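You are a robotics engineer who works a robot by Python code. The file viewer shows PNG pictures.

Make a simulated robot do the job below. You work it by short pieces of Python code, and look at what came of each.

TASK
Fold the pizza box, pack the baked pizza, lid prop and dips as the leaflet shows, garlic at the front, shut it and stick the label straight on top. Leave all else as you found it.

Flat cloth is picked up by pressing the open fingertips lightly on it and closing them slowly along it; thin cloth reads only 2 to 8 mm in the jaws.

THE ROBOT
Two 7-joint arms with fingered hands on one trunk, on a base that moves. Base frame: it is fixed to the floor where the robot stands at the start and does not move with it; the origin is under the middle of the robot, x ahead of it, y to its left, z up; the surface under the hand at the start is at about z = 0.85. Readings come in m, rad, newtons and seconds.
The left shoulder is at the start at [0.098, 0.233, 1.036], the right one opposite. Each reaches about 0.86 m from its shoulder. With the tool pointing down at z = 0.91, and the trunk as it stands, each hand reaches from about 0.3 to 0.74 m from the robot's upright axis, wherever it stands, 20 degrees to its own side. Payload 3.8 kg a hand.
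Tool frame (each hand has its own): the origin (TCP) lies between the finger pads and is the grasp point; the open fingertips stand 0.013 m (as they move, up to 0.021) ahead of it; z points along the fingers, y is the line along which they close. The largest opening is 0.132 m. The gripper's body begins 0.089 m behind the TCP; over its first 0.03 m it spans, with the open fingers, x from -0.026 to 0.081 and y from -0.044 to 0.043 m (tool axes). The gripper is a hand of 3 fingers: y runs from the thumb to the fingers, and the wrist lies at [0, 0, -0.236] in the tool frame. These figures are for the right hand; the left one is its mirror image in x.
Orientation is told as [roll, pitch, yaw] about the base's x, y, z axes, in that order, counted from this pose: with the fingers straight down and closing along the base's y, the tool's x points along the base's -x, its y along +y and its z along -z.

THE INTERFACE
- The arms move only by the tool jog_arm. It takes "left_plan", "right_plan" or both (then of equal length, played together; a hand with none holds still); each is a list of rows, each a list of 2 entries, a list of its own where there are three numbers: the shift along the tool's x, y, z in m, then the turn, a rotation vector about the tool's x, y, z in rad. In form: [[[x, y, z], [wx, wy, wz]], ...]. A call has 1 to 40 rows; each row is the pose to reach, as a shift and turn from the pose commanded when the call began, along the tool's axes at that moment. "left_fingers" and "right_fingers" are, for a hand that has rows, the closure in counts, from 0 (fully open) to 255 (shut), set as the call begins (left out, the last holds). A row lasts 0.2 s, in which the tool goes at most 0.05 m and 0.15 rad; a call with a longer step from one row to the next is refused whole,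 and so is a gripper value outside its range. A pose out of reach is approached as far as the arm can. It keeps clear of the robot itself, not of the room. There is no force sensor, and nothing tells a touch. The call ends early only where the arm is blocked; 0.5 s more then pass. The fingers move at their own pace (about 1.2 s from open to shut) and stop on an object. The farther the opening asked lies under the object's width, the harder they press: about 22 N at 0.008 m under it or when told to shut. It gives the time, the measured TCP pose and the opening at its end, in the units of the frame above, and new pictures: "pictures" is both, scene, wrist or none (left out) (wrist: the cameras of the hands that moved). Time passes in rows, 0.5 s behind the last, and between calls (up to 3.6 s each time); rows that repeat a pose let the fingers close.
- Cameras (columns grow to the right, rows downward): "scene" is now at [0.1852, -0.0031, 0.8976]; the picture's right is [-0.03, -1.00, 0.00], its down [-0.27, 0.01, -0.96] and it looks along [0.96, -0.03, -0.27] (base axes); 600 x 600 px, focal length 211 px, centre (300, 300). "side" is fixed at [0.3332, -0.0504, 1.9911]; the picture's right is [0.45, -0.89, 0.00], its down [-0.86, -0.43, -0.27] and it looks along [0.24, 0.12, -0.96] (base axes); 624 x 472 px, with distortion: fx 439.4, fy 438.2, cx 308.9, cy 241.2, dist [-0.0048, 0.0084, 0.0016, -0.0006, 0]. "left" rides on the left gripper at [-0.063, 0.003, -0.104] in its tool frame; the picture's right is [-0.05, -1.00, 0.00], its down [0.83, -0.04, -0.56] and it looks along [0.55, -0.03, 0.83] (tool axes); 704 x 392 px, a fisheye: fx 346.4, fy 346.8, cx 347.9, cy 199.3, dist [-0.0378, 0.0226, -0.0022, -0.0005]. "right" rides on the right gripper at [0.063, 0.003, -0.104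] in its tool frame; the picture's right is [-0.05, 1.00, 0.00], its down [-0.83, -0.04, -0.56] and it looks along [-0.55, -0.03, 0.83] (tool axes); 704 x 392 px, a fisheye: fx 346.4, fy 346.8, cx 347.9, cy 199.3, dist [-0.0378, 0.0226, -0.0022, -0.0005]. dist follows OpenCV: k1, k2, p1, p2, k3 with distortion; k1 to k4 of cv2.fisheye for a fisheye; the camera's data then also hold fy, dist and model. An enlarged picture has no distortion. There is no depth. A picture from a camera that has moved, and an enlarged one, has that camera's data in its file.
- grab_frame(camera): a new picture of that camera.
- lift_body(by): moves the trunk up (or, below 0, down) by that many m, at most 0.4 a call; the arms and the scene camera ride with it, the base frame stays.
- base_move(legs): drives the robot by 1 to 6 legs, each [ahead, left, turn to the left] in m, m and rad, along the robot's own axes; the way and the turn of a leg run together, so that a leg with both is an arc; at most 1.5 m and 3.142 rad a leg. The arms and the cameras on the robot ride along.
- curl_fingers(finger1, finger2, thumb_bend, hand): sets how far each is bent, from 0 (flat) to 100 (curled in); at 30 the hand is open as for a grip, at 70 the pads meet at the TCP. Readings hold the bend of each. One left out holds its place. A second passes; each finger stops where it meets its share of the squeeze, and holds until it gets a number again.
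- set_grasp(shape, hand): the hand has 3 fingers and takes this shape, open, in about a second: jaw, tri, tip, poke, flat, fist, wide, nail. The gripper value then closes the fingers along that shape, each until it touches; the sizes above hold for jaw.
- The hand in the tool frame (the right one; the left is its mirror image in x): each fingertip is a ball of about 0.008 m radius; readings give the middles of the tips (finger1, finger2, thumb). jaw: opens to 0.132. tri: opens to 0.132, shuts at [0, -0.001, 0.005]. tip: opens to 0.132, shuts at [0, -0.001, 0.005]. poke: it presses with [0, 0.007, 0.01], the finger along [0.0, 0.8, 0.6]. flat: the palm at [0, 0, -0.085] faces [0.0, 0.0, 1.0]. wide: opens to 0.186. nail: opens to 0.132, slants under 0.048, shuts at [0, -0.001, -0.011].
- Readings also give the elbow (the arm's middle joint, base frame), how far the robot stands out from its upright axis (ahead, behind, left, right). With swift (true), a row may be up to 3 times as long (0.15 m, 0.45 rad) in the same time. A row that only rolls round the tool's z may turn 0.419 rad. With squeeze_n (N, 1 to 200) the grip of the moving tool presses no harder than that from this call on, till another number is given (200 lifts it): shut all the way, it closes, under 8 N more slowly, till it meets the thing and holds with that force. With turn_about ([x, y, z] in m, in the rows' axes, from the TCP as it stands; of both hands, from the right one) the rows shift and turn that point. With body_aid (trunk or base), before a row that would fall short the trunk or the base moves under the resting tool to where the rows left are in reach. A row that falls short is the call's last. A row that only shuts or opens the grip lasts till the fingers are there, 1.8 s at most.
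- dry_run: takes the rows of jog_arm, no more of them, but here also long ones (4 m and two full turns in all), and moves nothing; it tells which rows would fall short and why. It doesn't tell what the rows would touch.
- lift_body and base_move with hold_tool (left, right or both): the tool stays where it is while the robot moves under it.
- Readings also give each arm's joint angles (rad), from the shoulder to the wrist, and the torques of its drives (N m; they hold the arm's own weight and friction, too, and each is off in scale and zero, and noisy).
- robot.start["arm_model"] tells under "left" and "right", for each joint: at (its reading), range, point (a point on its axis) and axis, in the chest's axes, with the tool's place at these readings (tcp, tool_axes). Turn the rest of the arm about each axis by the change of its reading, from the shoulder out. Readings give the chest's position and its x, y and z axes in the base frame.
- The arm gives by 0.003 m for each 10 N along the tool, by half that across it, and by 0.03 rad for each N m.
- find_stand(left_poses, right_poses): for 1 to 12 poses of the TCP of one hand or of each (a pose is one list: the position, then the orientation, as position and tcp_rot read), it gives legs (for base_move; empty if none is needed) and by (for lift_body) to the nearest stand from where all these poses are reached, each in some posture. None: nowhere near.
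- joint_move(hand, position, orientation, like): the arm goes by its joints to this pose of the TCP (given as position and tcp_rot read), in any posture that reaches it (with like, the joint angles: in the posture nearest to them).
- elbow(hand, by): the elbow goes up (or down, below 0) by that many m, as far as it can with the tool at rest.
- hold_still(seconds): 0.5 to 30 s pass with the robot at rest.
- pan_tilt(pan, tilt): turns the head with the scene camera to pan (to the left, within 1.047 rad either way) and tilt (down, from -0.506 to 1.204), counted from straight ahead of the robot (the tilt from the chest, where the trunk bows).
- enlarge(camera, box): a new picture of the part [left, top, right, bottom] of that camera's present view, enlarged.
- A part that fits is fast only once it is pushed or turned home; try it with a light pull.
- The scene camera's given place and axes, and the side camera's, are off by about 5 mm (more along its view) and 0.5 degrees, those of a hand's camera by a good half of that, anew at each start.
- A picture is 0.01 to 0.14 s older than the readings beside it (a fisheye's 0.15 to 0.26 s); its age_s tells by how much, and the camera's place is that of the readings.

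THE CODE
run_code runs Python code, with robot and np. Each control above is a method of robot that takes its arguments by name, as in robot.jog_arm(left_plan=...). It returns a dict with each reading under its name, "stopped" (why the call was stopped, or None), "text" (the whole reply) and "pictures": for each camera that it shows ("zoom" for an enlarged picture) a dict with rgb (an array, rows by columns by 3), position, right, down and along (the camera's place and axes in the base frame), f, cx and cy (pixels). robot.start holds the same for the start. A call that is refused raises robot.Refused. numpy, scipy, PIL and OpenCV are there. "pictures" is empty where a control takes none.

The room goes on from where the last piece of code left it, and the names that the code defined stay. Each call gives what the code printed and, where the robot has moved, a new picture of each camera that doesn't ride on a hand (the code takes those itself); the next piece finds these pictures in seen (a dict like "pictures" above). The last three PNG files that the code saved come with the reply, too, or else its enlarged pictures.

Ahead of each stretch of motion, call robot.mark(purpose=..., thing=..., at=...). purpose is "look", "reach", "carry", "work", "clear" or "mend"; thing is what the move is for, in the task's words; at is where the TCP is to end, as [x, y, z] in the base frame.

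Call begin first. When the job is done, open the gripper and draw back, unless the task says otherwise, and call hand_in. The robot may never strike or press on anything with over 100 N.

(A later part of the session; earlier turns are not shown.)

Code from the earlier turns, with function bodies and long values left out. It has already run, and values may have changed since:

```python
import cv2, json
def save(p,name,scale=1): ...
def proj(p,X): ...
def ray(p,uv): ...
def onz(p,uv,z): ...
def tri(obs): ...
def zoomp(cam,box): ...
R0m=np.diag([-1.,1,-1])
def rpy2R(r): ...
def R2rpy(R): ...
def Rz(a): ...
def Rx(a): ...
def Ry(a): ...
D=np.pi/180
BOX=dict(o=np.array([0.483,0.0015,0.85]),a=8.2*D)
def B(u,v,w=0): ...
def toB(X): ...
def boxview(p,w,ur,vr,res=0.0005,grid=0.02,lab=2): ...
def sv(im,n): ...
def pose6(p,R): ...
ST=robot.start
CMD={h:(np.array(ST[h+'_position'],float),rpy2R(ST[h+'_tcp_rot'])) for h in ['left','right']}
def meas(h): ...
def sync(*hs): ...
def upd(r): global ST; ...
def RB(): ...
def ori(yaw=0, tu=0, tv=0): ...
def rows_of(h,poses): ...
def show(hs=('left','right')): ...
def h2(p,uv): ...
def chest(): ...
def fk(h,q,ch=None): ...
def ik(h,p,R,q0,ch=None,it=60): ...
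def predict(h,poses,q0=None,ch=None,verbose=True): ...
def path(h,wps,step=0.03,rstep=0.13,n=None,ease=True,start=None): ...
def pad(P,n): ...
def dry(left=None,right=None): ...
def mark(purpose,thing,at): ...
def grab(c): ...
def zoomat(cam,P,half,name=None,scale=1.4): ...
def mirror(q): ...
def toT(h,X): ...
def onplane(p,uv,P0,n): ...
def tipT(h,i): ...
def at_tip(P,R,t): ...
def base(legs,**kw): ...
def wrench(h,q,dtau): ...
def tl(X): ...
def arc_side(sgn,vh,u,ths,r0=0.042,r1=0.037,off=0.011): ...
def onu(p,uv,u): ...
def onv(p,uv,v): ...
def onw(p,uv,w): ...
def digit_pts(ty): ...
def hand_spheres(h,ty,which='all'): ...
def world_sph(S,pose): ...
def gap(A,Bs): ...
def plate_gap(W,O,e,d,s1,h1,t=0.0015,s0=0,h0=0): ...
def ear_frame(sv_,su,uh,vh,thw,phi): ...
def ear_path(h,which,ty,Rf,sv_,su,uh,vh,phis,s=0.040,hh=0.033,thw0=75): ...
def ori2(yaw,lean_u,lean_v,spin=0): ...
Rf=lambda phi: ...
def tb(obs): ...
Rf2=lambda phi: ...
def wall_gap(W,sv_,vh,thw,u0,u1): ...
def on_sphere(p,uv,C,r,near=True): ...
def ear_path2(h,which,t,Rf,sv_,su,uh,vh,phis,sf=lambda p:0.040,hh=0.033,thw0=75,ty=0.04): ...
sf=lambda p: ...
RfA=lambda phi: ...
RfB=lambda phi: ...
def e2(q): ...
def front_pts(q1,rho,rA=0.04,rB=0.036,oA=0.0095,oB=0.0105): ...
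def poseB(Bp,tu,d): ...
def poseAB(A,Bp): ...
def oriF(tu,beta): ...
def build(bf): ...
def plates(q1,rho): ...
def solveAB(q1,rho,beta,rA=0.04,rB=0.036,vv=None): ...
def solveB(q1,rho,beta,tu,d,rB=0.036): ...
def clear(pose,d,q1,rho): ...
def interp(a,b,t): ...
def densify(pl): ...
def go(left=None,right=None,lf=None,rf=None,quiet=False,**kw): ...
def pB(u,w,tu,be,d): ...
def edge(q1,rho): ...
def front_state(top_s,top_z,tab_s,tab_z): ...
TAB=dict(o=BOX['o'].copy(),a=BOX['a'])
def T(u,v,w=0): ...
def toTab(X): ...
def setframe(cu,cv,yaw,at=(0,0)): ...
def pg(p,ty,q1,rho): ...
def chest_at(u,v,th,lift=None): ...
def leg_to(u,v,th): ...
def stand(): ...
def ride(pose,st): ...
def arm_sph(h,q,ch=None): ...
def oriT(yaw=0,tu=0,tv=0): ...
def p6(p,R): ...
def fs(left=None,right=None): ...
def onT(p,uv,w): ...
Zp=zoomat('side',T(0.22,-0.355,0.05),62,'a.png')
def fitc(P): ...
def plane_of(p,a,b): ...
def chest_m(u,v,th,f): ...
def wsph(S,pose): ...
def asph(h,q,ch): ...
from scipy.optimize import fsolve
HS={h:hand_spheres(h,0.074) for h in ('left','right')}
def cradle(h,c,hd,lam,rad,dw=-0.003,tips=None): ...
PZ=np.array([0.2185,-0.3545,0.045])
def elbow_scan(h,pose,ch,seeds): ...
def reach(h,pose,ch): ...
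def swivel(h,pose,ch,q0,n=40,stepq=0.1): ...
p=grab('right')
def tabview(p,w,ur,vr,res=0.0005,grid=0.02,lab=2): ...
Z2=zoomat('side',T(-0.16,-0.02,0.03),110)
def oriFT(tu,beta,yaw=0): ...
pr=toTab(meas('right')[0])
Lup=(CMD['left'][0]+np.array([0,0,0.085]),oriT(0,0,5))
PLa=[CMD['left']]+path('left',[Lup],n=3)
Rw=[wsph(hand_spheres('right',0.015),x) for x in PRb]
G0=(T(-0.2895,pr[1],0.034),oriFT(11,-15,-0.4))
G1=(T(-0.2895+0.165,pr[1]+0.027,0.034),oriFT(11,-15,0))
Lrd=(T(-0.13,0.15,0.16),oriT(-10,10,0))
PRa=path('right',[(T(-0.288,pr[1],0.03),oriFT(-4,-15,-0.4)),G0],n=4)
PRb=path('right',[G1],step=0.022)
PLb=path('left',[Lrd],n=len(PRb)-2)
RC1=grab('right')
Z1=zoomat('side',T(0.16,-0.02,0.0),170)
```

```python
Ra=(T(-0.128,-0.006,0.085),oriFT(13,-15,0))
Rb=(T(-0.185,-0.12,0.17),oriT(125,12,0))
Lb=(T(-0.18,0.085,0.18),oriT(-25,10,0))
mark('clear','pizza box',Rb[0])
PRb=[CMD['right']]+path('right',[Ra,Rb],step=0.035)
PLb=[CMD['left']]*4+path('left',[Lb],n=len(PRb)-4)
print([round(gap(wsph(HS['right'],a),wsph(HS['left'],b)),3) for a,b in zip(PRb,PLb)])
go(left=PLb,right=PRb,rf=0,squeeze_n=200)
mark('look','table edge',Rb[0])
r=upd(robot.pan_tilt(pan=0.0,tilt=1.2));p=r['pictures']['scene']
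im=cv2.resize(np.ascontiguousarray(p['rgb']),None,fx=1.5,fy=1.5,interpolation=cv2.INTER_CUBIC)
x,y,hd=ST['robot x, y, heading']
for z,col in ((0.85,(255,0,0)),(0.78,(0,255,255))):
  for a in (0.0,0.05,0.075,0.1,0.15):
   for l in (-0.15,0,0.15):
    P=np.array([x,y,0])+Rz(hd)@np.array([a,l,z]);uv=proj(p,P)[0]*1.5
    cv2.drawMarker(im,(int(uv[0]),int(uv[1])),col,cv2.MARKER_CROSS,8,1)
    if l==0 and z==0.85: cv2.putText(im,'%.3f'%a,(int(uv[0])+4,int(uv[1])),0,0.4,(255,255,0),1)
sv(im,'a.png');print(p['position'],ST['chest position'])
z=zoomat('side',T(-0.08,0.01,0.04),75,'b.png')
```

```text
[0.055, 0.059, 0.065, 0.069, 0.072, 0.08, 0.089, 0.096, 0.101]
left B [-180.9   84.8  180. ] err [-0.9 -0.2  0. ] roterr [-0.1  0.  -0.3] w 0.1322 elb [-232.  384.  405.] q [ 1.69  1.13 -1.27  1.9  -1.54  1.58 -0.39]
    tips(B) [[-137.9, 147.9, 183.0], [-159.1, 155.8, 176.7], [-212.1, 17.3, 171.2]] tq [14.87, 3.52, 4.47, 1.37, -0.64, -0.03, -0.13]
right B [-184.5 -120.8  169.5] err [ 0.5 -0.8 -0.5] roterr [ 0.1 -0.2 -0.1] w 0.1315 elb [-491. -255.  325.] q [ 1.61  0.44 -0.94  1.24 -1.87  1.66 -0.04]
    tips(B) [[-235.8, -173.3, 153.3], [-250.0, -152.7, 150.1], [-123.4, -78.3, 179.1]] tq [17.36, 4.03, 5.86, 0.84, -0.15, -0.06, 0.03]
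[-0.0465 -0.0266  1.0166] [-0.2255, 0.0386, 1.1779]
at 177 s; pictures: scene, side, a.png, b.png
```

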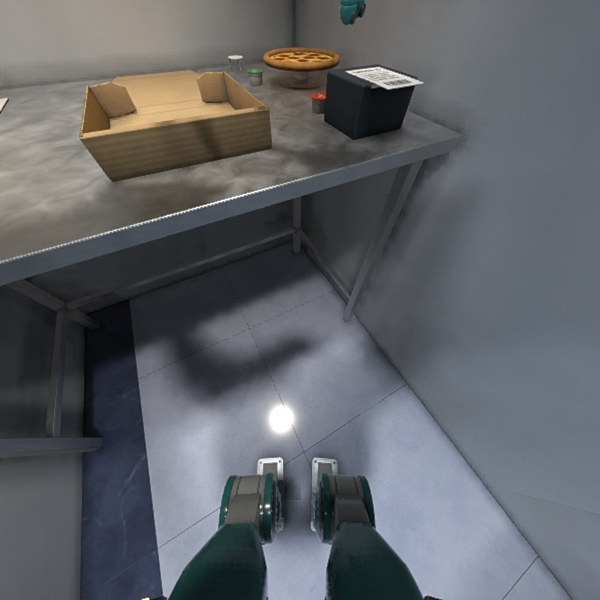

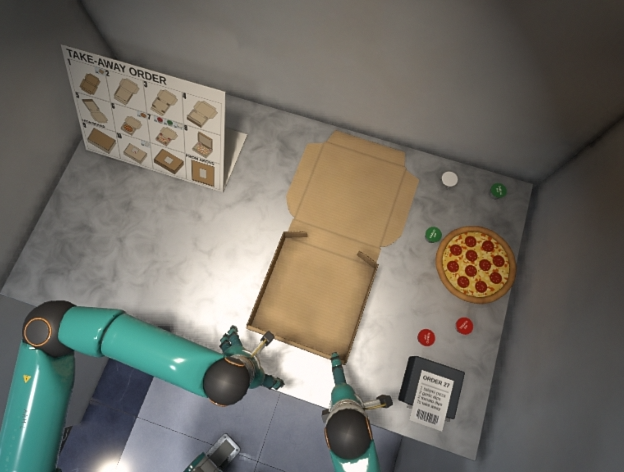

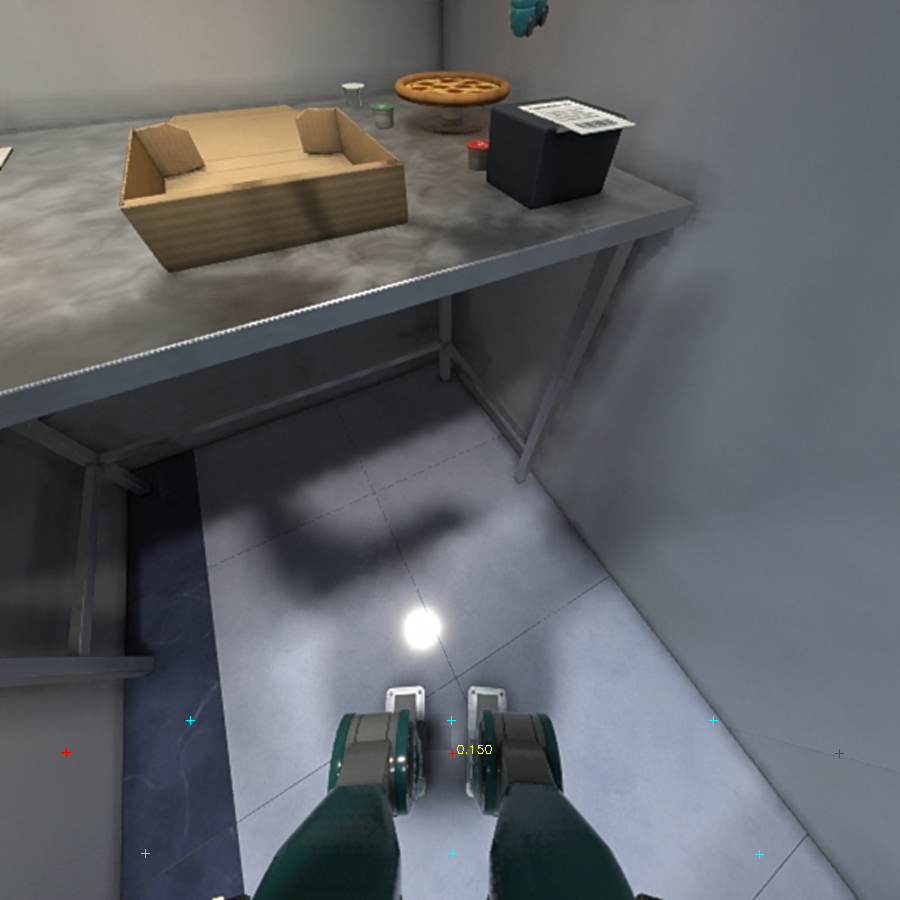

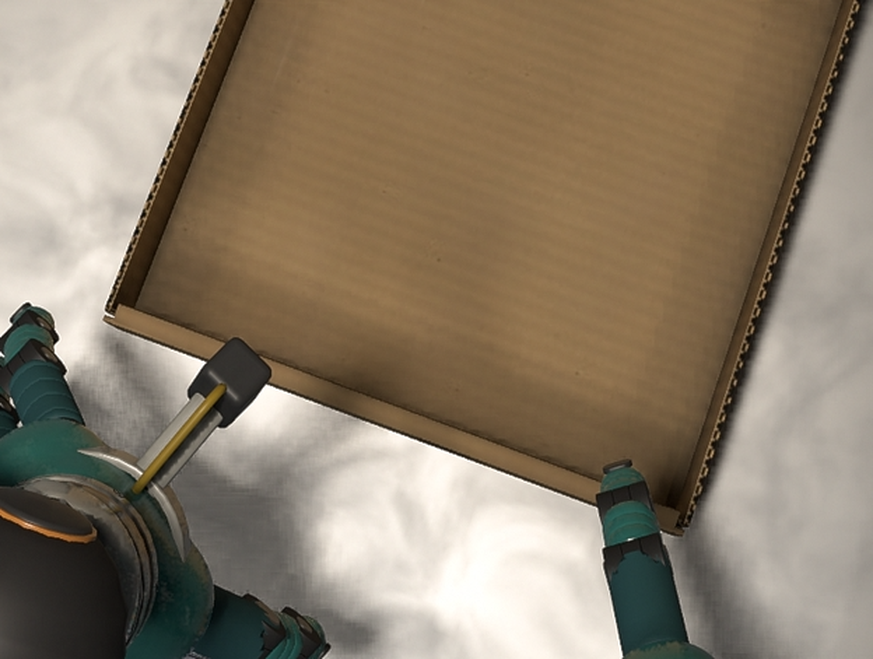

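```python
for uv in [(527,477),(610,577),(807,835),(460,385)]: print('wall/floor',onT(p,np.array(uv)/1.5,-0.85).round(3))
for uv in [(0,392),(350,294),(690,204)]: print('table edge',onT(p,np.array(uv)/1.5,0).round(3))
def cradle(h,c,hd,lam,rad,dw=-0.003,cam='out',ty=None):
    xout=(h=='right')==(cam=='out')
    yaw=hd-180 if xout else hd
    R=Rz(TAB['a'])@Rz(hd*D)@Ry(lam*D)@Rz((yaw-hd)*D)@R0m
    Rt=Rz(-TAB['a'])@R;s=-1 if xout else 1
    tf=Rt@np.array([s*0.012,ty or 0.0743,0.005]);tt=Rt@np.array([0,-(ty or 0.075),0.0042])
    e=np.array([np.cos(hd*D),np.sin(hd*D)])
    xy=fsolve(lambda x:[np.linalg.norm(x+tf[:2])-rad,np.linalg.norm(x+tt[:2])-rad],e*0.085)
    return T(c[0]+xy[0],c[1]+xy[1],c[2]+dw-(tf[2]+tt[2])/2),R
BC=np.array([0.008,0.013,0.012])
def carry_states():
    return [(PZ,-15,0,32),(PZ+[0,0.005,0.04],-15,0,32),(np.array([0.2,-0.27,0.115]),-25,0,28),(np.array([0.13,-0.12,0.12]),-55,3,18),(np.array([0.04,-0.01,0.11]),-82,5,8),(BC+[0,0,0.07],-90,5,5),(BC,-90,5,5)]
def sim(h,poses,q0,ch):
    q=np.array(q0);out=[]
    for p_,R in poses:
        q,e,pts=ik(h,p_,R,q,ch);out.append((q,e,toTab(pts[3])))
    return out
def chest_sph(ch):
    c,C=ch;S=[]
    for y in (-0.08,0,0.08):
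        for z in (-0.1,0.0,0.08): S.append([*toTab(c+C@np.array([0.07,y,z])),0.13])
    return np.array(S)
for st in [(-0.345,-0.06,3,0.8),(-0.335,-0.06,3,1.0),(-0.345,-0.08,3,0.8)]:
    ch=chest_m(*st);print(st)
    Rs=[cradle('right',c,hd,l,0.11) for c,hd,l,_ in carry_states()];Ls=[cradle('left',c,hd+180,l,0.11,cam='in') for c,hd,_,l in carry_states()]
    x,y,hd=ST['robot x, y, heading']
    r0=ride(CMD['right'],st[:3]);l0=ride(CMD['left'],st[:3])
    upR=(Rs[0][0]+[0,0,0.08],Rs[0][1]);upL=(Ls[0][0]+[0,0,0.08],Ls[0][1])
    qR=sim('right',path('right',[upR,Rs[0]],start=r0),ST['right_joint angles'],ch)[-1][0];qL=sim('left',path('left',[upL,Ls[0]],start=l0),ST['left_joint angles'],ch)[-1][0]
    for i in range(len(Rs)):
        a=sim('right',path('right',[Rs[i]],start=Rs[max(i-1,0)]),qR,ch)[-1];b=sim('left',path('left',[Ls[i]],start=Ls[max(i-1,0)]),qL,ch)[-1];qR=a[0];qL=b[0]
        SRr=np.r_[asph('right',qR,ch)[3:]*[1,1,1,0.85],wsph(HS['right'],Rs[i])];SLl=np.r_[asph('left',qL,ch)[3:]*[1,1,1,0.85],wsph(HS['left'],Ls[i])]
        print('  R e%.3f d%.3f'%(a[1],reach('right',Rs[i],ch)[0]),a[2].round(3),qR.round(1),'| L e%.3f d%.3f'%(b[1],reach('left',Ls[i],ch)[0]),b[2].round(2),qL.round(1),'gap %.3f chest %.3f'%(gap(SRr,SLl),min(gap(SRr[4:],chest_sph(ch)),gap(SLl[4:],chest_sph(ch)))))
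```

```text
wall/floor [-0.186 -0.451 -0.85 ]
wall/floor [-0.586 -0.473 -0.85 ]
wall/floor [-1.178 -0.474 -0.85 ]
wall/floor [ 0.328 -0.458 -0.85 ]
table edge [-0.24   0.257  0.   ]
table edge [-0.24  -0.002  0.   ]
table edge [-0.252 -0.44   0.   ]
(-0.345, -0.06, 3, 0.8)
  R e0.000 d0.596 [ 0.005 -0.432  0.27 ] [ 1.5  0.9 -0.9  0.8 -1.8  1.6 -1. ] | L e0.000 d0.576 [-0.04 -0.01  0.3 ] [ 2.  -0.2 -1.5  1.  -2.   1.2 -0.2] gap 0.034 chest 0.012
  R e0.000 d0.594 [ 0.008 -0.431  0.289] [ 1.5  0.9 -0.9  0.8 -1.8  1.7 -1. ] | L e0.000 d0.568 [-0.04  0.    0.33] [ 2.  -0.1 -1.5  1.  -2.   1.3 -0.2] gap 0.034 chest 0.012
  R e0.000 d0.564 [ 0.008 -0.432  0.293] [ 1.5  0.9 -0.9  1.1 -1.8  1.8 -0.6] | L e0.000 d0.488 [0.01 0.12 0.36] [ 2.   0.3 -1.4  1.5 -1.9  1.3 -0.3] gap 0.099 chest 0.067
  R e0.000 d0.478 [ 0.006 -0.43   0.266] [ 1.4  0.9 -0.8  1.6 -1.7  1.9  0.4] | L e0.000 d0.390 [-0.02  0.31  0.37] [ 1.8  0.9 -1.3  2.  -1.6  1.2 -1. ] gap 0.084 chest 0.123
  R e0.000 d0.379 [ 0.015 -0.392  0.234] [ 1.4  0.7 -0.8  2.  -1.7  1.9  1.4] | L e0.000 d0.349 [-0.07  0.39  0.37] [ 1.8  1.2 -1.3  2.1 -1.4  1.3 -1.7] gap 0.067 chest 0.119
  R e0.000 d0.349 [ 0.014 -0.373  0.211] [ 1.4  0.6 -0.9  2.1 -1.7  1.9  1.7] | L e0.000 d0.331 [-0.08  0.4   0.36] [ 1.7  1.2 -1.4  2.2 -1.5  1.3 -1.8] gap 0.062 chest 0.078
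  R e0.000 d0.357 [-0.003 -0.384  0.174] [ 1.2  0.6 -1.   2.1 -1.9  1.8  1.7] | L e0.000 d0.339 [-0.07  0.4   0.32] [ 1.6  1.1 -1.5  2.2 -1.6  1.2 -1.8] gap 0.062 chest 0.095
(-0.335, -0.06, 3, 1.0)
  R e0.000 d0.603 [ 0.004 -0.426  0.29 ] [ 1.4  0.8 -1.   0.8 -1.8  1.6 -1.1] | L e0.000 d0.583 [-0.05 -0.01  0.32] [ 1.8 -0.2 -1.5  0.9 -2.   1.1 -0.2] gap 0.037 chest 0.016
  R e0.000 d0.599 [ 0.006 -0.428  0.309] [ 1.4  0.8 -0.9  0.8 -1.8  1.6 -1. ] | L e0.000 d0.573 [-0.04 -0.    0.34] [ 1.9 -0.2 -1.5  1.  -2.   1.2 -0.2] gap 0.035 chest 0.019
  R e0.000 d0.567 [ 0.004 -0.432  0.313] [ 1.4  0.9 -0.9  1.1 -1.8  1.7 -0.6] | L e0.000 d0.491 [0.   0.11 0.37] [ 1.9  0.2 -1.5  1.5 -1.9  1.2 -0.3] gap 0.099 chest 0.072
  R e0.000 d0.480 [ 0.    -0.433  0.286] [ 1.3  0.8 -0.8  1.6 -1.7  1.8  0.4] | L e0.000 d0.393 [-0.02  0.3   0.39] [ 1.8  0.8 -1.4  2.  -1.6  1.1 -1. ] gap 0.084 chest 0.132
  R e0.000 d0.382 [ 0.006 -0.397  0.251] [ 1.3  0.7 -0.9  2.  -1.7  1.8  1.4] | L e0.000 d0.352 [-0.07  0.39  0.4 ] [ 1.7  1.1 -1.5  2.1 -1.5  1.2 -1.7] gap 0.067 chest 0.130
  R e0.000 d0.354 [ 0.004 -0.379  0.226] [ 1.2  0.6 -0.9  2.1 -1.8  1.8  1.7] | L e0.000 d0.337 [-0.08  0.4   0.39] [ 1.7  1.1 -1.5  2.2 -1.5  1.2 -1.8] gap 0.062 chest 0.093
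  R e0.000 d0.368 [-0.014 -0.387  0.191] [ 1.1  0.6 -1.   2.1 -2.   1.7  1.6] | L e0.000 d0.352 [-0.07  0.39  0.35] [ 1.5  1.1 -1.6  2.2 -1.7  1.1 -1.8] gap 0.062 chest 0.103
(-0.345, -0.08, 3, 0.8)
  R e0.000 d0.594 [ 0.008 -0.446  0.269] [ 1.5  0.9 -0.9  0.8 -1.8  1.6 -1. ] | L e0.000 d0.560 [-0.03 -0.    0.31] [ 1.9 -0.1 -1.5  1.1 -2.   1.2 -0.1] gap 0.047 chest 0.023
  R e0.000 d0.592 [ 0.011 -0.445  0.288] [ 1.5  0.9 -0.9  0.9 -1.8  1.7 -1. ] | L e0.000 d0.552 [-0.02  0.    0.33] [ 2.  -0.  -1.5  1.2 -2.   1.3 -0.2] gap 0.047 chest 0.023
  R e0.000 d0.564 [ 0.012 -0.441  0.292] [ 1.5  0.9 -0.9  1.1 -1.8  1.8 -0.6] | L e0.000 d0.474 [0.01 0.12 0.36] [ 2.   0.3 -1.4  1.6 -1.9  1.3 -0.3] gap 0.099 chest 0.077
  R e0.000 d0.482 [ 0.013 -0.434  0.265] [ 1.5  0.8 -0.8  1.6 -1.7  1.9  0.4] | L e0.000 d0.383 [-0.03  0.31  0.37] [ 1.8  0.9 -1.3  2.  -1.6  1.2 -1.1] gap 0.084 chest 0.123
  R e0.000 d0.388 [ 0.02  -0.392  0.232] [ 1.4  0.6 -0.8  2.  -1.7  1.9  1.4] | L e0.000 d0.346 [-0.09  0.38  0.37] [ 1.8  1.2 -1.3  2.2 -1.4  1.3 -1.7] gap 0.067 chest 0.121
  R e0.000 d0.361 [ 0.018 -0.372  0.21 ] [ 1.4  0.6 -0.9  2.1 -1.7  1.9  1.7] | L e0.000 d0.329 [-0.1   0.4   0.36] [ 1.7  1.3 -1.4  2.2 -1.5  1.3 -1.9] gap 0.062 chest 0.080
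  R e0.000 d0.368 [ 0.002 -0.384  0.172] [ 1.3  0.6 -1.   2.1 -1.9  1.8  1.7] | L e0.000 d0.337 [-0.09  0.39  0.33] [ 1.6  1.2 -1.5  2.2 -1.6  1.2 -1.8] gap 0.062 chest 0.097
at 177 s; pictures: none, as the robot has not moved
```

```python
mark('reach','pizza',ride(CMD['right'],(-0.34,-0.05,3))[0])
r=upd(robot.elbow(hand='right',by=0.12));print(r['stopped']);show(('right',))
leg=leg_to(-0.343,-0.05,3);print(leg)
r=base([leg]);show()
p=r['pictures']['scene'];save(p,'a.png',1.5)
print(ST['chest position'],ST['trunk travel left (down, up)'])
```

```text
None
right B [-184.1 -121.2  169.5] err [ 0.9 -1.2 -0.5] roterr [ 0.2 -0.1 -0.2] w 0.1315 elb [-504. -249.  440.] q [ 2.    0.56 -1.66  1.25 -1.27  1.21 -0.04]
    tips(B) [[-235.4, -173.6, 153.4], [-249.7, -152.9, 150.2], [-122.8, -78.8, 179.0]] tq [16.2, 5.36, 6.18, -2.45, -0.21, -0.09, -0.02]
[0.38290289166815505, -0.10435355678290109, 0.5424768762233649]
stopped: None
stand [-0.339 -0.051] 3.2 out [0.619, 0.28, 0.501, 0.323]
left B [118.5 174.9 180.6] err [0. 0. 0.] roterr [0. 0. 0.] w 0.1322 elb [-82. 401. 408.] q [ 1.69  1.13 -1.27  1.9  -1.54  1.58 -0.39]
    tips(B) [[122.1, 251.2, 183.5], [99.9, 246.8, 177.3], [127.1, 101.0, 171.8]] tq [15.93, 3.78, 4.8, 1.63, -0.53, 0.13, -0.19]
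right B [221.8  -1.8 168. ] err [0. 0. 0.] roterr [0. 0. 0.] w 0.1315 elb [  15. -278.  441.] q [ 2.    0.56 -1.66  1.24 -1.27  1.21 -0.04]
    tips(B) [[205.3, -73.3, 151.9], [182.4, -63.1, 148.8], [251.9, 66.4, 177.4]] tq [17.12, 5.85, 6.14, -1.99, -0.12, -0.11, 0.02]
[0.1456, -0.0978, 1.1768] [-0.474, 0.007]
at 182 s; pictures: scene, side, a.png
```

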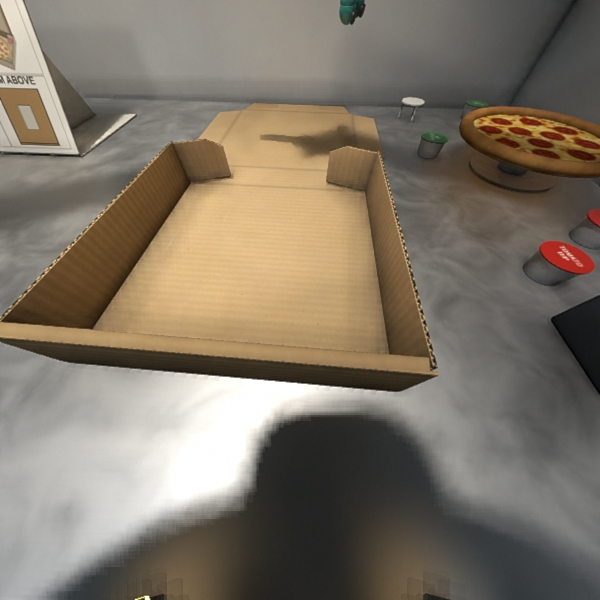

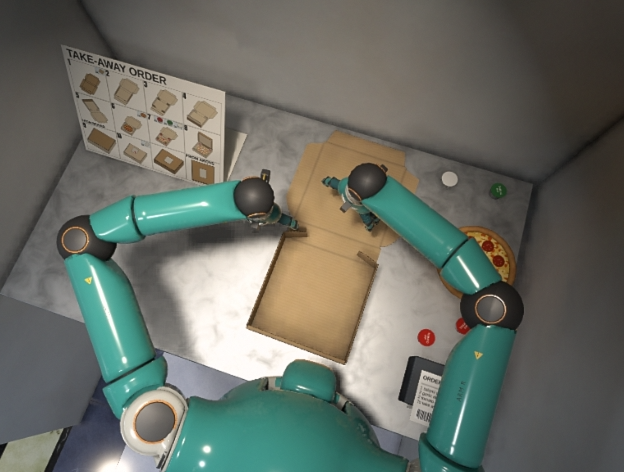

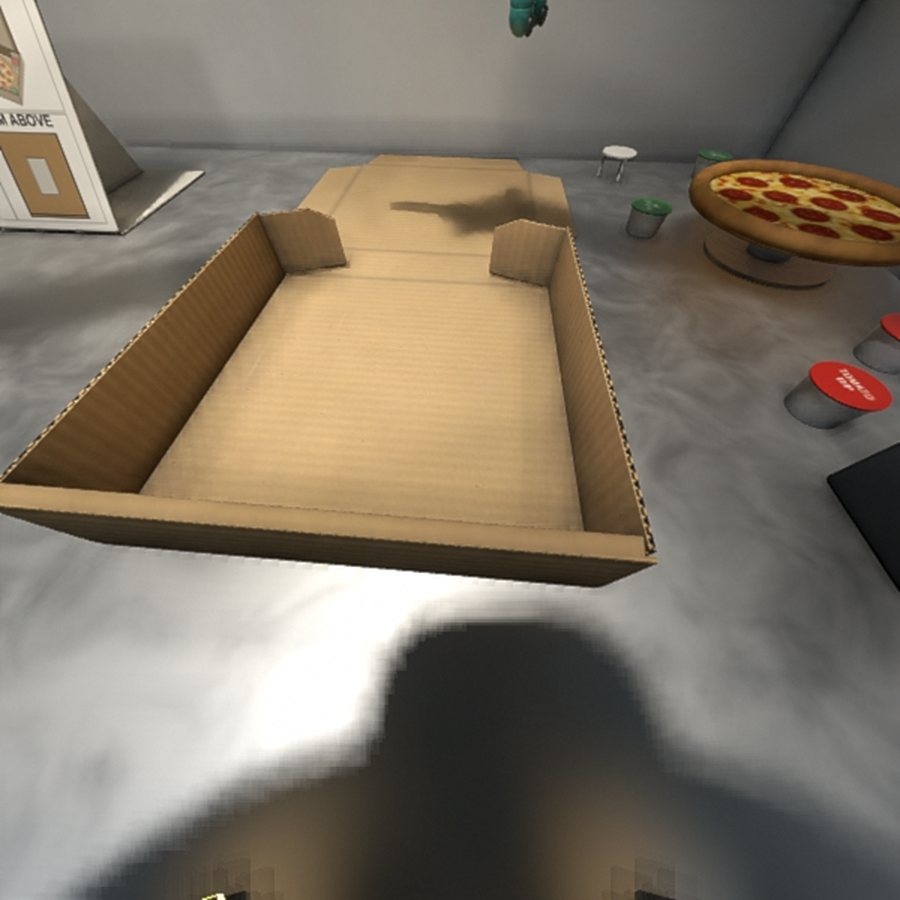

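```python
mark('look','pizza',meas('right')[0])
r=upd(robot.pan_tilt(pan=-0.45,tilt=0.6));SC=r['pictures']['scene']
ZA=zoomat('scene',T(*PZ),75,'a.png')
ZB=zoomat('scene',T(0.40,-0.29,0.015),48,'b.png')
ZC=zoomat('scene',T(0.03,-0.325,0.012),60,'c.png')
print(toTab(SC['position']))
```

```text
[-0.14574451 -0.07750501  0.1995    ]
at 183 s; pictures: scene, side, a.png, b.png, c.png
```

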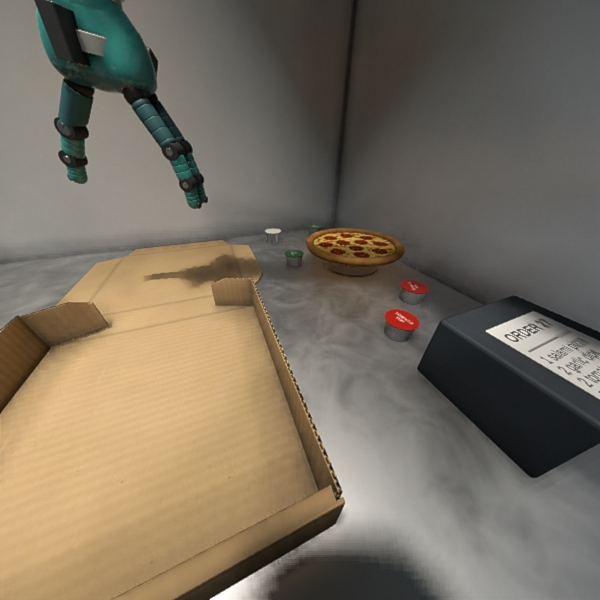

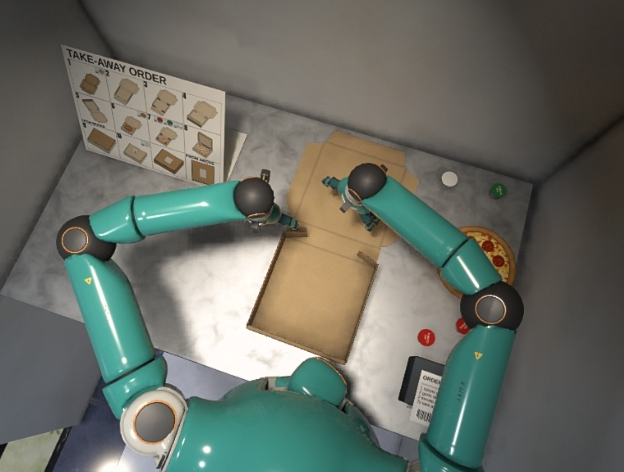

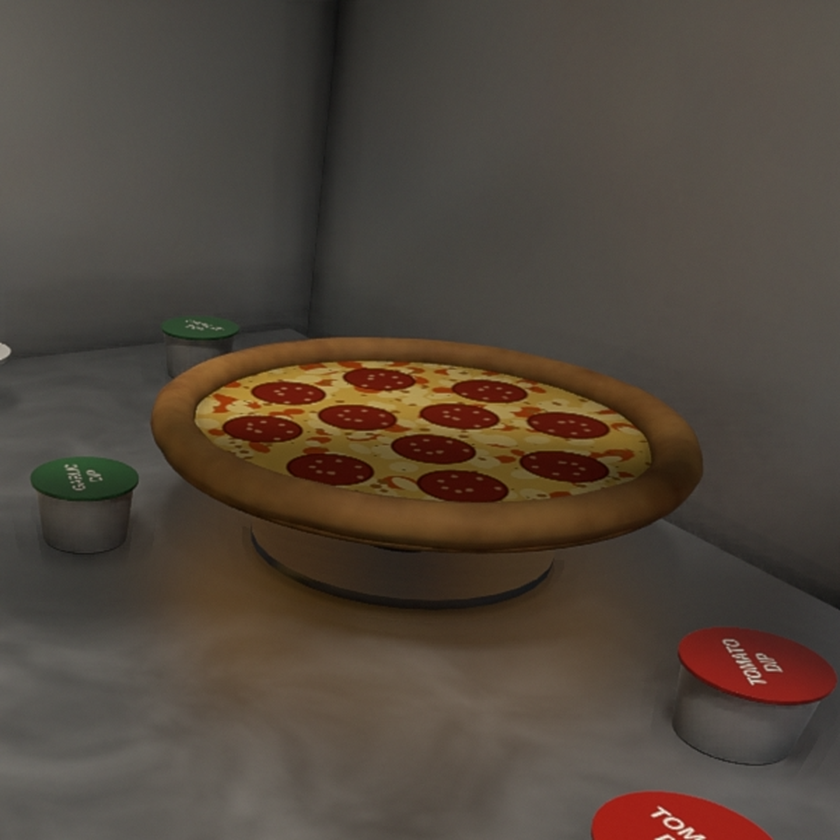

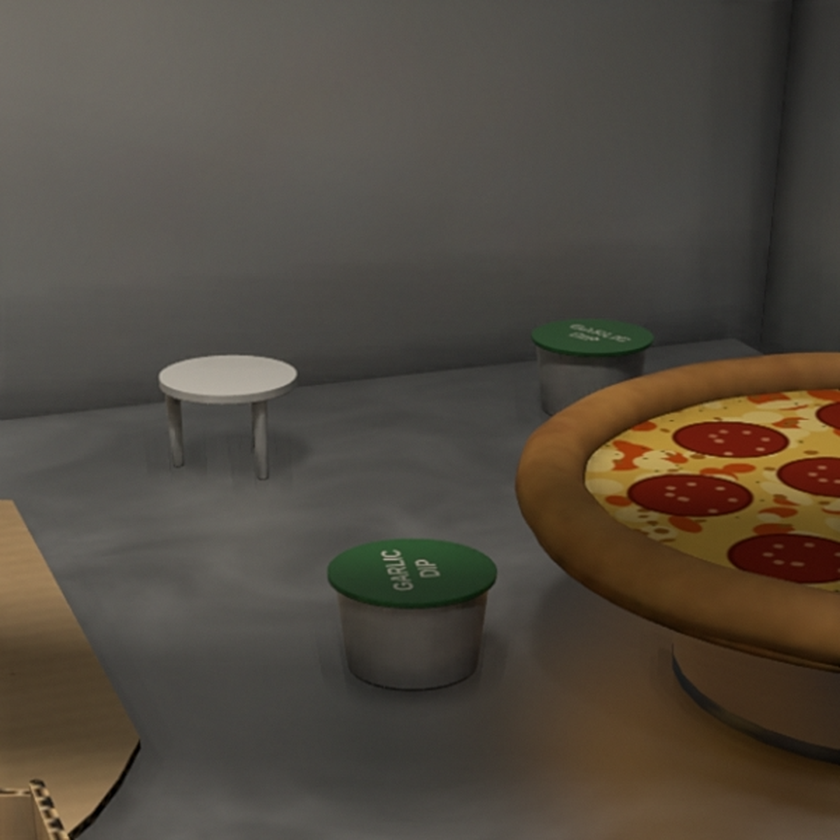

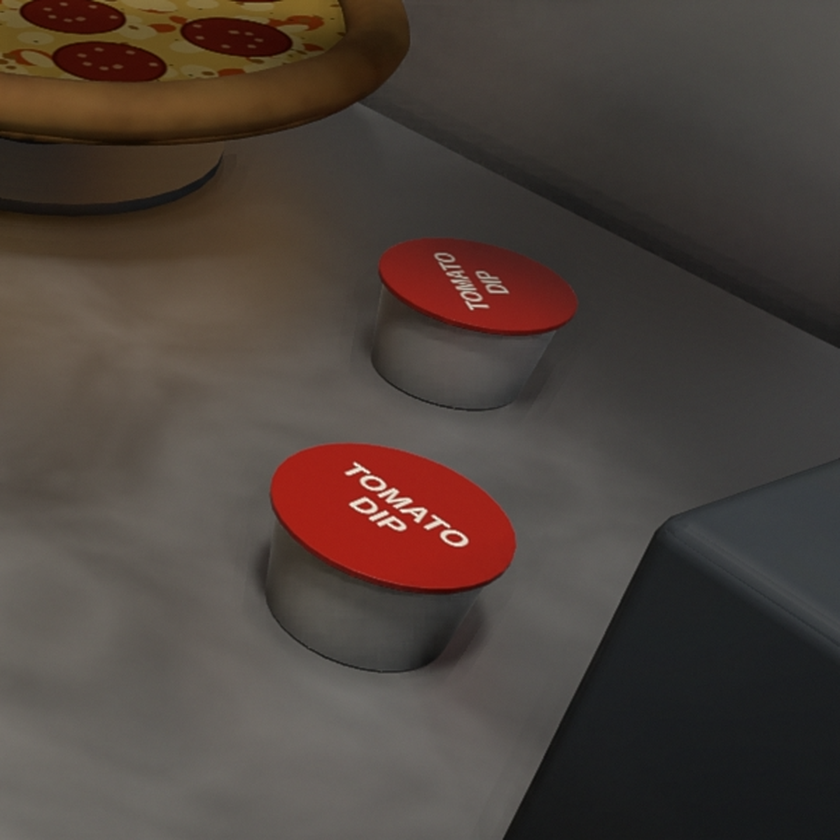

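```python
pepS=np.array([(398,187),(520,218),(296,246),(403,285),(593,323),(498,351),(274,362),(399,392),(573,441),(346,469),(471,502)])/1.4
pepA=np.array([(288,393),(380,380),(490,391),(261,429),(357,417),(460,416),(567,425),(330,469),(433,449),(564,466),(462,486)])/1.4
PEP=[]
for uv in pepS:
    X=T(*onT(Zp,uv,0.048));j=np.argmin(np.linalg.norm(pepA-proj(ZA,X)[0],axis=1))
    Y,e=tri([(Zp,uv),(ZA,pepA[j])]);PEP.append(toTab(Y));print(j,toTab(Y).round(4),round(e[0],4))
PEP=np.array(PEP)
def ring(p,pts,w,s=1.4): return fitc([onT(p,np.array(uv)/s,w) for uv in pts])
outl=[(152,425),(165,385),(230,352),(380,338),(520,352),(650,398),(702,465),(680,505),(600,540),(470,551),(340,540),(220,500),(170,462)]
for w in (0.04,0.045,0.05): print(w,ring(ZA,outl,w))
zs=robot.start['pictures']['side']
ZS0=None
def trT(obs):
    X,e=tri([(p_,np.array(uv)/s) for p_,uv,s in obs]);return toTab(X).round(4),round(e[0],4)
print('garlic near',trT([(Zp,(140,137),1.4),(ZB,(412,571),1.4)]))
print('garlic far',trT([(zs,(796.5,304.5),1.6),(ZB,(592,336),1.4)]))
print('prop',trT([(zs,(719,286),1.6),(ZB,(228,375),1.4)]))
print('tom1',trT([(zs,(742.5,521),1.6),(ZC,(478,283),1.4)]))
print('tom2',trT([(zs,(681.5,540),1.6),(ZC,(392,513),1.4)]))
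print('tom2 ring',ring(ZC,[(271,495),(300,453),(360,444),(440,467),(500,512),(515,548),(490,583),(430,590),(350,570),(290,530)],0.027))
print('tom2 foot',ring(ZC,[(266,595),(285,635),(330,662),(385,671),(425,664)],0.0))
print('garlic foot',ring(ZB,[(347,668),(375,684),(412,688),(450,683),(477,665)],0.0))
print('prop ring',ring(ZB,[(160,378),(190,360),(228,355),(270,359),(297,373),(270,390),(228,395),(185,392)],0.03),[onT(ZB,np.array(uv)/1.4,0).round(3) for uv in [(179,465),(263,477),(255,446)]])
```

```text
0 [ 0.2735 -0.3286  0.0425] 0.0011
1 [ 0.2765 -0.3749  0.0415] 0.0008
3 [ 0.2392 -0.2977  0.0428] 0.0012
4 [ 0.2373 -0.3389  0.0426] 0.0009
2 [ 0.2457 -0.4088  0.0417] 0.0008
5 [ 0.2241 -0.3778  0.0421] 0.0007
7 [ 0.1937 -0.3006  0.0428] 0.0009
8 [ 0.1975 -0.3467  0.0422] 0.0009
6 [ 0.2001 -0.4109  0.0417] 0.001
10 [ 0.1634 -0.3348  0.0425] 0.0009
9 [ 0.1661 -0.3807  0.0418] 0.0008
0.04 (array([ 0.22984037, -0.36062079]), 0.11216870594106212, array([-0.00777736, -0.00402238,  0.00331194,  0.00562916,  0.00435355, -0.00457663, -0.00739737, -0.00320685,  0.00299589,  0.00566071,  0.00699369,  0.00127091, -0.00474313]))
0.045 (array([ 0.21806655, -0.35174568]), 0.1086524455667348, array([-0.00753356, -0.00389629,  0.00320812,  0.0054527 ,  0.00421708, -0.00443316, -0.00716548, -0.00310632,  0.00290198,  0.00548326,  0.00677445,  0.00123107, -0.00459444]))
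0.05 (array([ 0.20629273, -0.34287058]), 0.10513618519240767, array([-0.00728975, -0.0037702 ,  0.00310429,  0.00527623,  0.0040806 , -0.00428969, -0.00693359, -0.00300579,  0.00280806,  0.00530581,  0.00655521,  0.00119123, -0.00444576]))
garlic near (array([ 0.2697, -0.2367,  0.0214]), 0.0012)
garlic far (array([ 0.4494, -0.3735,  0.0208]), 0.0006)
prop (array([ 0.4381, -0.2381,  0.0254]), 0.001)
tom1 (array([ 0.0606, -0.3691,  0.0203]), 0.0002)
tom2 (array([ 0.0017, -0.2851,  0.0211]), 0.0004)
tom2 ring (array([-0.00274766, -0.27766358]), 0.020663052087238044, array([ 0.00003051,  0.00007754,  0.00046461, -0.00036558, -0.00041349,  0.00006771,  0.00056122,  0.00002046, -0.00030412, -0.00016224]))
tom2 foot (array([-0.00094477, -0.27924196]), 0.015923526864595486, array([-0.00013929,  0.00024144,  0.00004663, -0.00040711,  0.00024867]))
garlic foot (array([ 0.26434671, -0.2328568 ]), 0.017197050148515445, array([ 0.00001707,  0.00001772, -0.00011505,  0.00012373, -0.00004437]))
prop ring (array([ 0.4229116, -0.2330509]), 0.02136529039583556, array([-0.00009105, -0.00002902,  0.00050795, -0.00061989,  0.00012555,  0.00023764, -0.00013671, -0.00001185])) [array([ 0.433, -0.217,  0.   ]), array([ 0.412, -0.239,  0.   ]), array([ 0.442, -0.246,  0.   ])]
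at 183 s; pictures: none, as the robot has not moved
```

```python
PZ=np.array([0.2165,-0.353,0.044]);HD=-12;LL=32
gR=cradle('right',PZ,HD,0,0.118);gL=cradle('left',PZ,HD+180,LL,0.118,cam='in')
upR=(gR[0]+[0,0,0.055],gR[1]);upL=(gL[0]+[0,0,0.055],gL[1])
midR=(T(0.295,-0.25,0.135),oriT(155,3,0));midL=(T(0.125,-0.16,0.15),cradle('left',PZ,160,22,0.118,cam='in')[1])
def check(PRr,PLl,verbose=2,tyR=0.074,tyL=0.074):
    ch=chest();n=max(len(PRr or [0]),len(PLl or [0]));PRr=pad(PRr or [CMD['right']],n);PLl=pad(PLl or [CMD['left']],n)
    a=sim('right',PRr,ST['right_joint angles'],ch);b=sim('left',PLl,ST['left_joint angles'],ch)
    hs=np.r_[chest_sph(ch),[[*toTab(ch[0]+ch[1]@np.array([0.185,0,-0.09])),0.062]]]
    hr,hl=hand_spheres('right',tyR),hand_spheres('left',tyL)
    for i in list(range(0,n-1,verbose))+[n-1]:
        SRr=np.r_[asph('right',a[i][0],ch)[3:]*[1,1,1,0.9],wsph(hr,PRr[i])];SLl=np.r_[asph('left',b[i][0],ch)[3:]*[1,1,1,0.9],wsph(hl,PLl[i])]
        print(i,'R e%.3f d%.3f'%(a[i][1],reach('right',PRr[i],ch)[0]),a[i][2].round(3),a[i][0].round(1),'| L e%.3f d%.3f'%(b[i][1],reach('left',PLl[i],ch)[0]),b[i][2].round(2),b[i][0].round(1),'gap %.3f body %.3f minv %.3f'%(gap(SRr,SLl),min(gap(SRr[4:],hs),gap(SLl[4:],hs)),(SRr[:,1]-SRr[:,3]).min()))
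A1=path('right',[midR,upR],step=0.035);A2=path('left',[midL,upL],n=len(A1))
A1=path('right',[midR,upR],n=len(A2))
check(A1+[gR],A2+[gL]);dry(left=A2+[gL],right=A1+[gR])
```

```text
0 R e0.000 d0.542 [ 0.018 -0.288  0.439] [ 2.   0.6 -1.7  1.2 -1.3  1.2 -0.1] | L e0.000 d0.411 [-0.07  0.39  0.4 ] [ 1.7  1.1 -1.3  1.9 -1.6  1.6 -0.4] gap 0.104 body 0.110 minv -0.340
2 R e0.000 d0.546 [ 0.018 -0.312  0.433] [ 2.   0.7 -1.7  1.2 -1.2  1.3 -0.2] | L e0.000 d0.414 [-0.04  0.35  0.4 ] [ 1.7  0.9 -1.3  1.9 -1.6  1.5 -0.3] gap 0.103 body 0.122 minv -0.364
4 R e0.000 d0.554 [ 0.017 -0.337  0.426] [ 1.9  0.7 -1.7  1.2 -1.2  1.3 -0.3] | L e0.000 d0.426 [-0.02  0.29  0.4 ] [ 1.8  0.7 -1.3  1.8 -1.7  1.5 -0.3] gap 0.101 body 0.134 minv -0.389
6 R e0.000 d0.566 [ 0.015 -0.359  0.416] [ 1.9  0.8 -1.7  1.1 -1.2  1.3 -0.5] | L e0.000 d0.450 [-0.    0.23  0.39] [ 1.8  0.5 -1.3  1.7 -1.7  1.5 -0.3] gap 0.097 body 0.117 minv -0.411
8 R e0.000 d0.580 [ 0.013 -0.376  0.404] [ 1.8  0.8 -1.7  1.  -1.2  1.4 -0.6] | L e0.000 d0.484 [0.   0.16 0.38] [ 1.8  0.3 -1.3  1.6 -1.8  1.4 -0.3] gap 0.101 body 0.086 minv -0.428
10 R e0.000 d0.594 [ 0.01  -0.39   0.389] [ 1.8  0.9 -1.7  0.8 -1.2  1.4 -0.9] | L e0.000 d0.523 [-0.01  0.09  0.37] [ 1.9  0.1 -1.4  1.3 -1.9  1.4 -0.2] gap 0.078 body 0.050 minv -0.442
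12 R e0.000 d0.607 [ 0.011 -0.395  0.373] [ 1.7  0.9 -1.7  0.7 -1.2  1.4 -1.1] | L e0.000 d0.564 [-0.04  0.02  0.35] [ 1.9 -0.1 -1.4  1.1 -2.   1.3 -0.2] gap 0.026 body 0.019 minv -0.447
14 R e0.000 d0.618 [ 0.015 -0.388  0.334] [ 1.6  0.8 -1.7  0.6 -1.2  1.4 -1.2] | L e0.000 d0.592 [-0.07 -0.02  0.31] [ 1.8 -0.3 -1.5  0.8 -2.1  1.2 -0.2] gap 0.019 body 0.002 minv -0.464
dry: every row is in reach
at 183 s; pictures: scene, side
```

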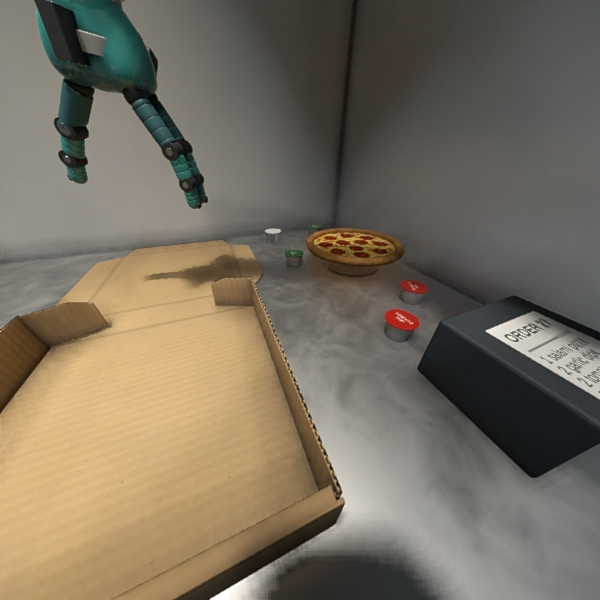

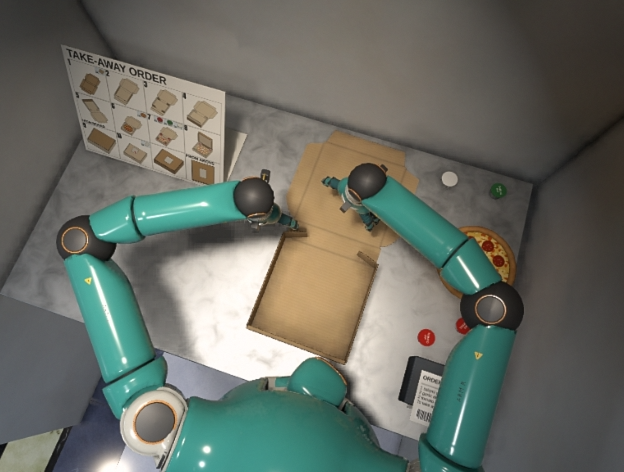

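```python
HD=-15;LL=33
gR=cradle('right',PZ,HD,-4,0.117);gL=cradle('left',PZ,HD+180,LL,0.118,cam='in')
upR=(gR[0]+[0,0,0.05],gR[1]);upL=(gL[0]+[0,0,0.05],gL[1])
A2=path('left',[midL,upL],step=0.04);A1=path('right',[midR,upR],n=len(A2))
check(A1[-3:]+[gR],A2[-3:]+[gL],1)
k=int(len(A1)*0.6)
mark('reach','pizza',upR[0])
go(left=A2[:k],right=A1[:k])
print('elbow',toTab(ST['right_elbow']).round(3),ST['chest position'])
if toTab(ST['right_elbow'])[1]>-0.385:
    go(left=A2[k:],right=A1[k:])
PRc=grab('right');PLc=grab('left');save(PRc,'a.png',1.6);save(PLc,'b.png',1.6)
z=zoomat('scene',T(*PZ)+[0,0,0.03],80,'c.png')
```

```text
0 R e0.000 d0.589 [ 0.003 -0.411  0.388] [ 1.7  0.9 -1.7  0.9 -1.2  1.3 -0.9] | L e0.000 d0.539 [-0.02  0.06  0.36] [ 1.9  0.  -1.4  1.2 -2.   1.3 -0.2] gap 0.072 body 0.037 minv -0.463
1 R e0.000 d0.592 [ 0.    -0.418  0.382] [ 1.7  0.9 -1.7  0.9 -1.2  1.3 -1. ] | L e0.000 d0.557 [-0.04  0.03  0.35] [ 1.9 -0.1 -1.4  1.1 -2.   1.3 -0.2] gap 0.057 body 0.025 minv -0.470
2 R e0.000 d0.595 [-0.002 -0.424  0.377] [ 1.7  1.  -1.7  0.8 -1.2  1.3 -1.1] | L e0.000 d0.575 [-0.05  0.    0.34] [ 1.9 -0.2 -1.4  1.  -2.   1.2 -0.2] gap 0.045 body 0.012 minv -0.476
3 R e0.000 d0.599 [ 0.002 -0.42   0.35 ] [ 1.6  0.9 -1.7  0.8 -1.2  1.2 -1.1] | L e0.000 d0.583 [-0.06 -0.    0.31] [ 1.8 -0.3 -1.5  0.9 -2.1  1.2 -0.2] gap 0.060 body 0.011 minv -0.472
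left B [ 124.  -139.4  153.5] err [-1.  -0.9  0.1] roterr [ 0.2 -0.3 -0.1] w 0.1322 elb [  2. 185. 383.] q [ 1.83  0.4  -1.32  1.61 -1.81  1.41 -0.33]
    tips(B) [[159.7, -71.8, 154.2], [139.2, -67.4, 143.4], [101.2, -210.6, 149.7]] tq [16.15, 4.87, 5.06, 1.98, -0.76, -0.19, -0.14]
right B [ 292.2 -238.8  138.3] err [-0.9 -0.5  1.1] roterr [ 0.1  0.  -0.3] w 0.1315 elb [  13. -374.  405.] q [ 1.82  0.83 -1.67  1.   -1.24  1.38 -0.57]
    tips(B) [[272.4, -311.0, 131.7], [249.5, -300.4, 130.3], [324.7, -171.1, 137.0]] tq [17.84, 4.24, 5.08, -1.53, -0.17, -0.14, 0.06]
elbow [ 0.013 -0.374  0.405] [0.1452, -0.0981, 1.1769]
left B [ 123.1 -320.5   90.8] err [ 0.1  0.4 -0.8] roterr [-0.  -0.1  0.3] w 0.1322 elb [-53.   2. 336.] q [ 1.89 -0.21 -1.43  0.98 -2.05  1.25 -0.19]
    tips(B) [[154.2, -250.7, 93.6], [136.1, -248.4, 78.7], [105.6, -393.3, 87.7]] tq [14.4, 5.82, 2.88, 1.86, -0.89, -0.16, -0.17]
right B [ 305.6 -386.8   98.3] err [-0.9 -1.9  2.3] roterr [-0.2 -0.  -0.1] w 0.1315 elb [  -3. -426.  378.] q [ 1.69  0.97 -1.69  0.85 -1.25  1.33 -1.05]
    tips(B) [[298.7, -461.5, 94.5], [274.3, -455.2, 92.5], [325.8, -314.6, 94.5]] tq [17.07, 4.92, 4.86, -2.1, 0.0, 0.01, -0.04]
at 187 s; pictures: scene, side, a.png, b.png, c.png
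```

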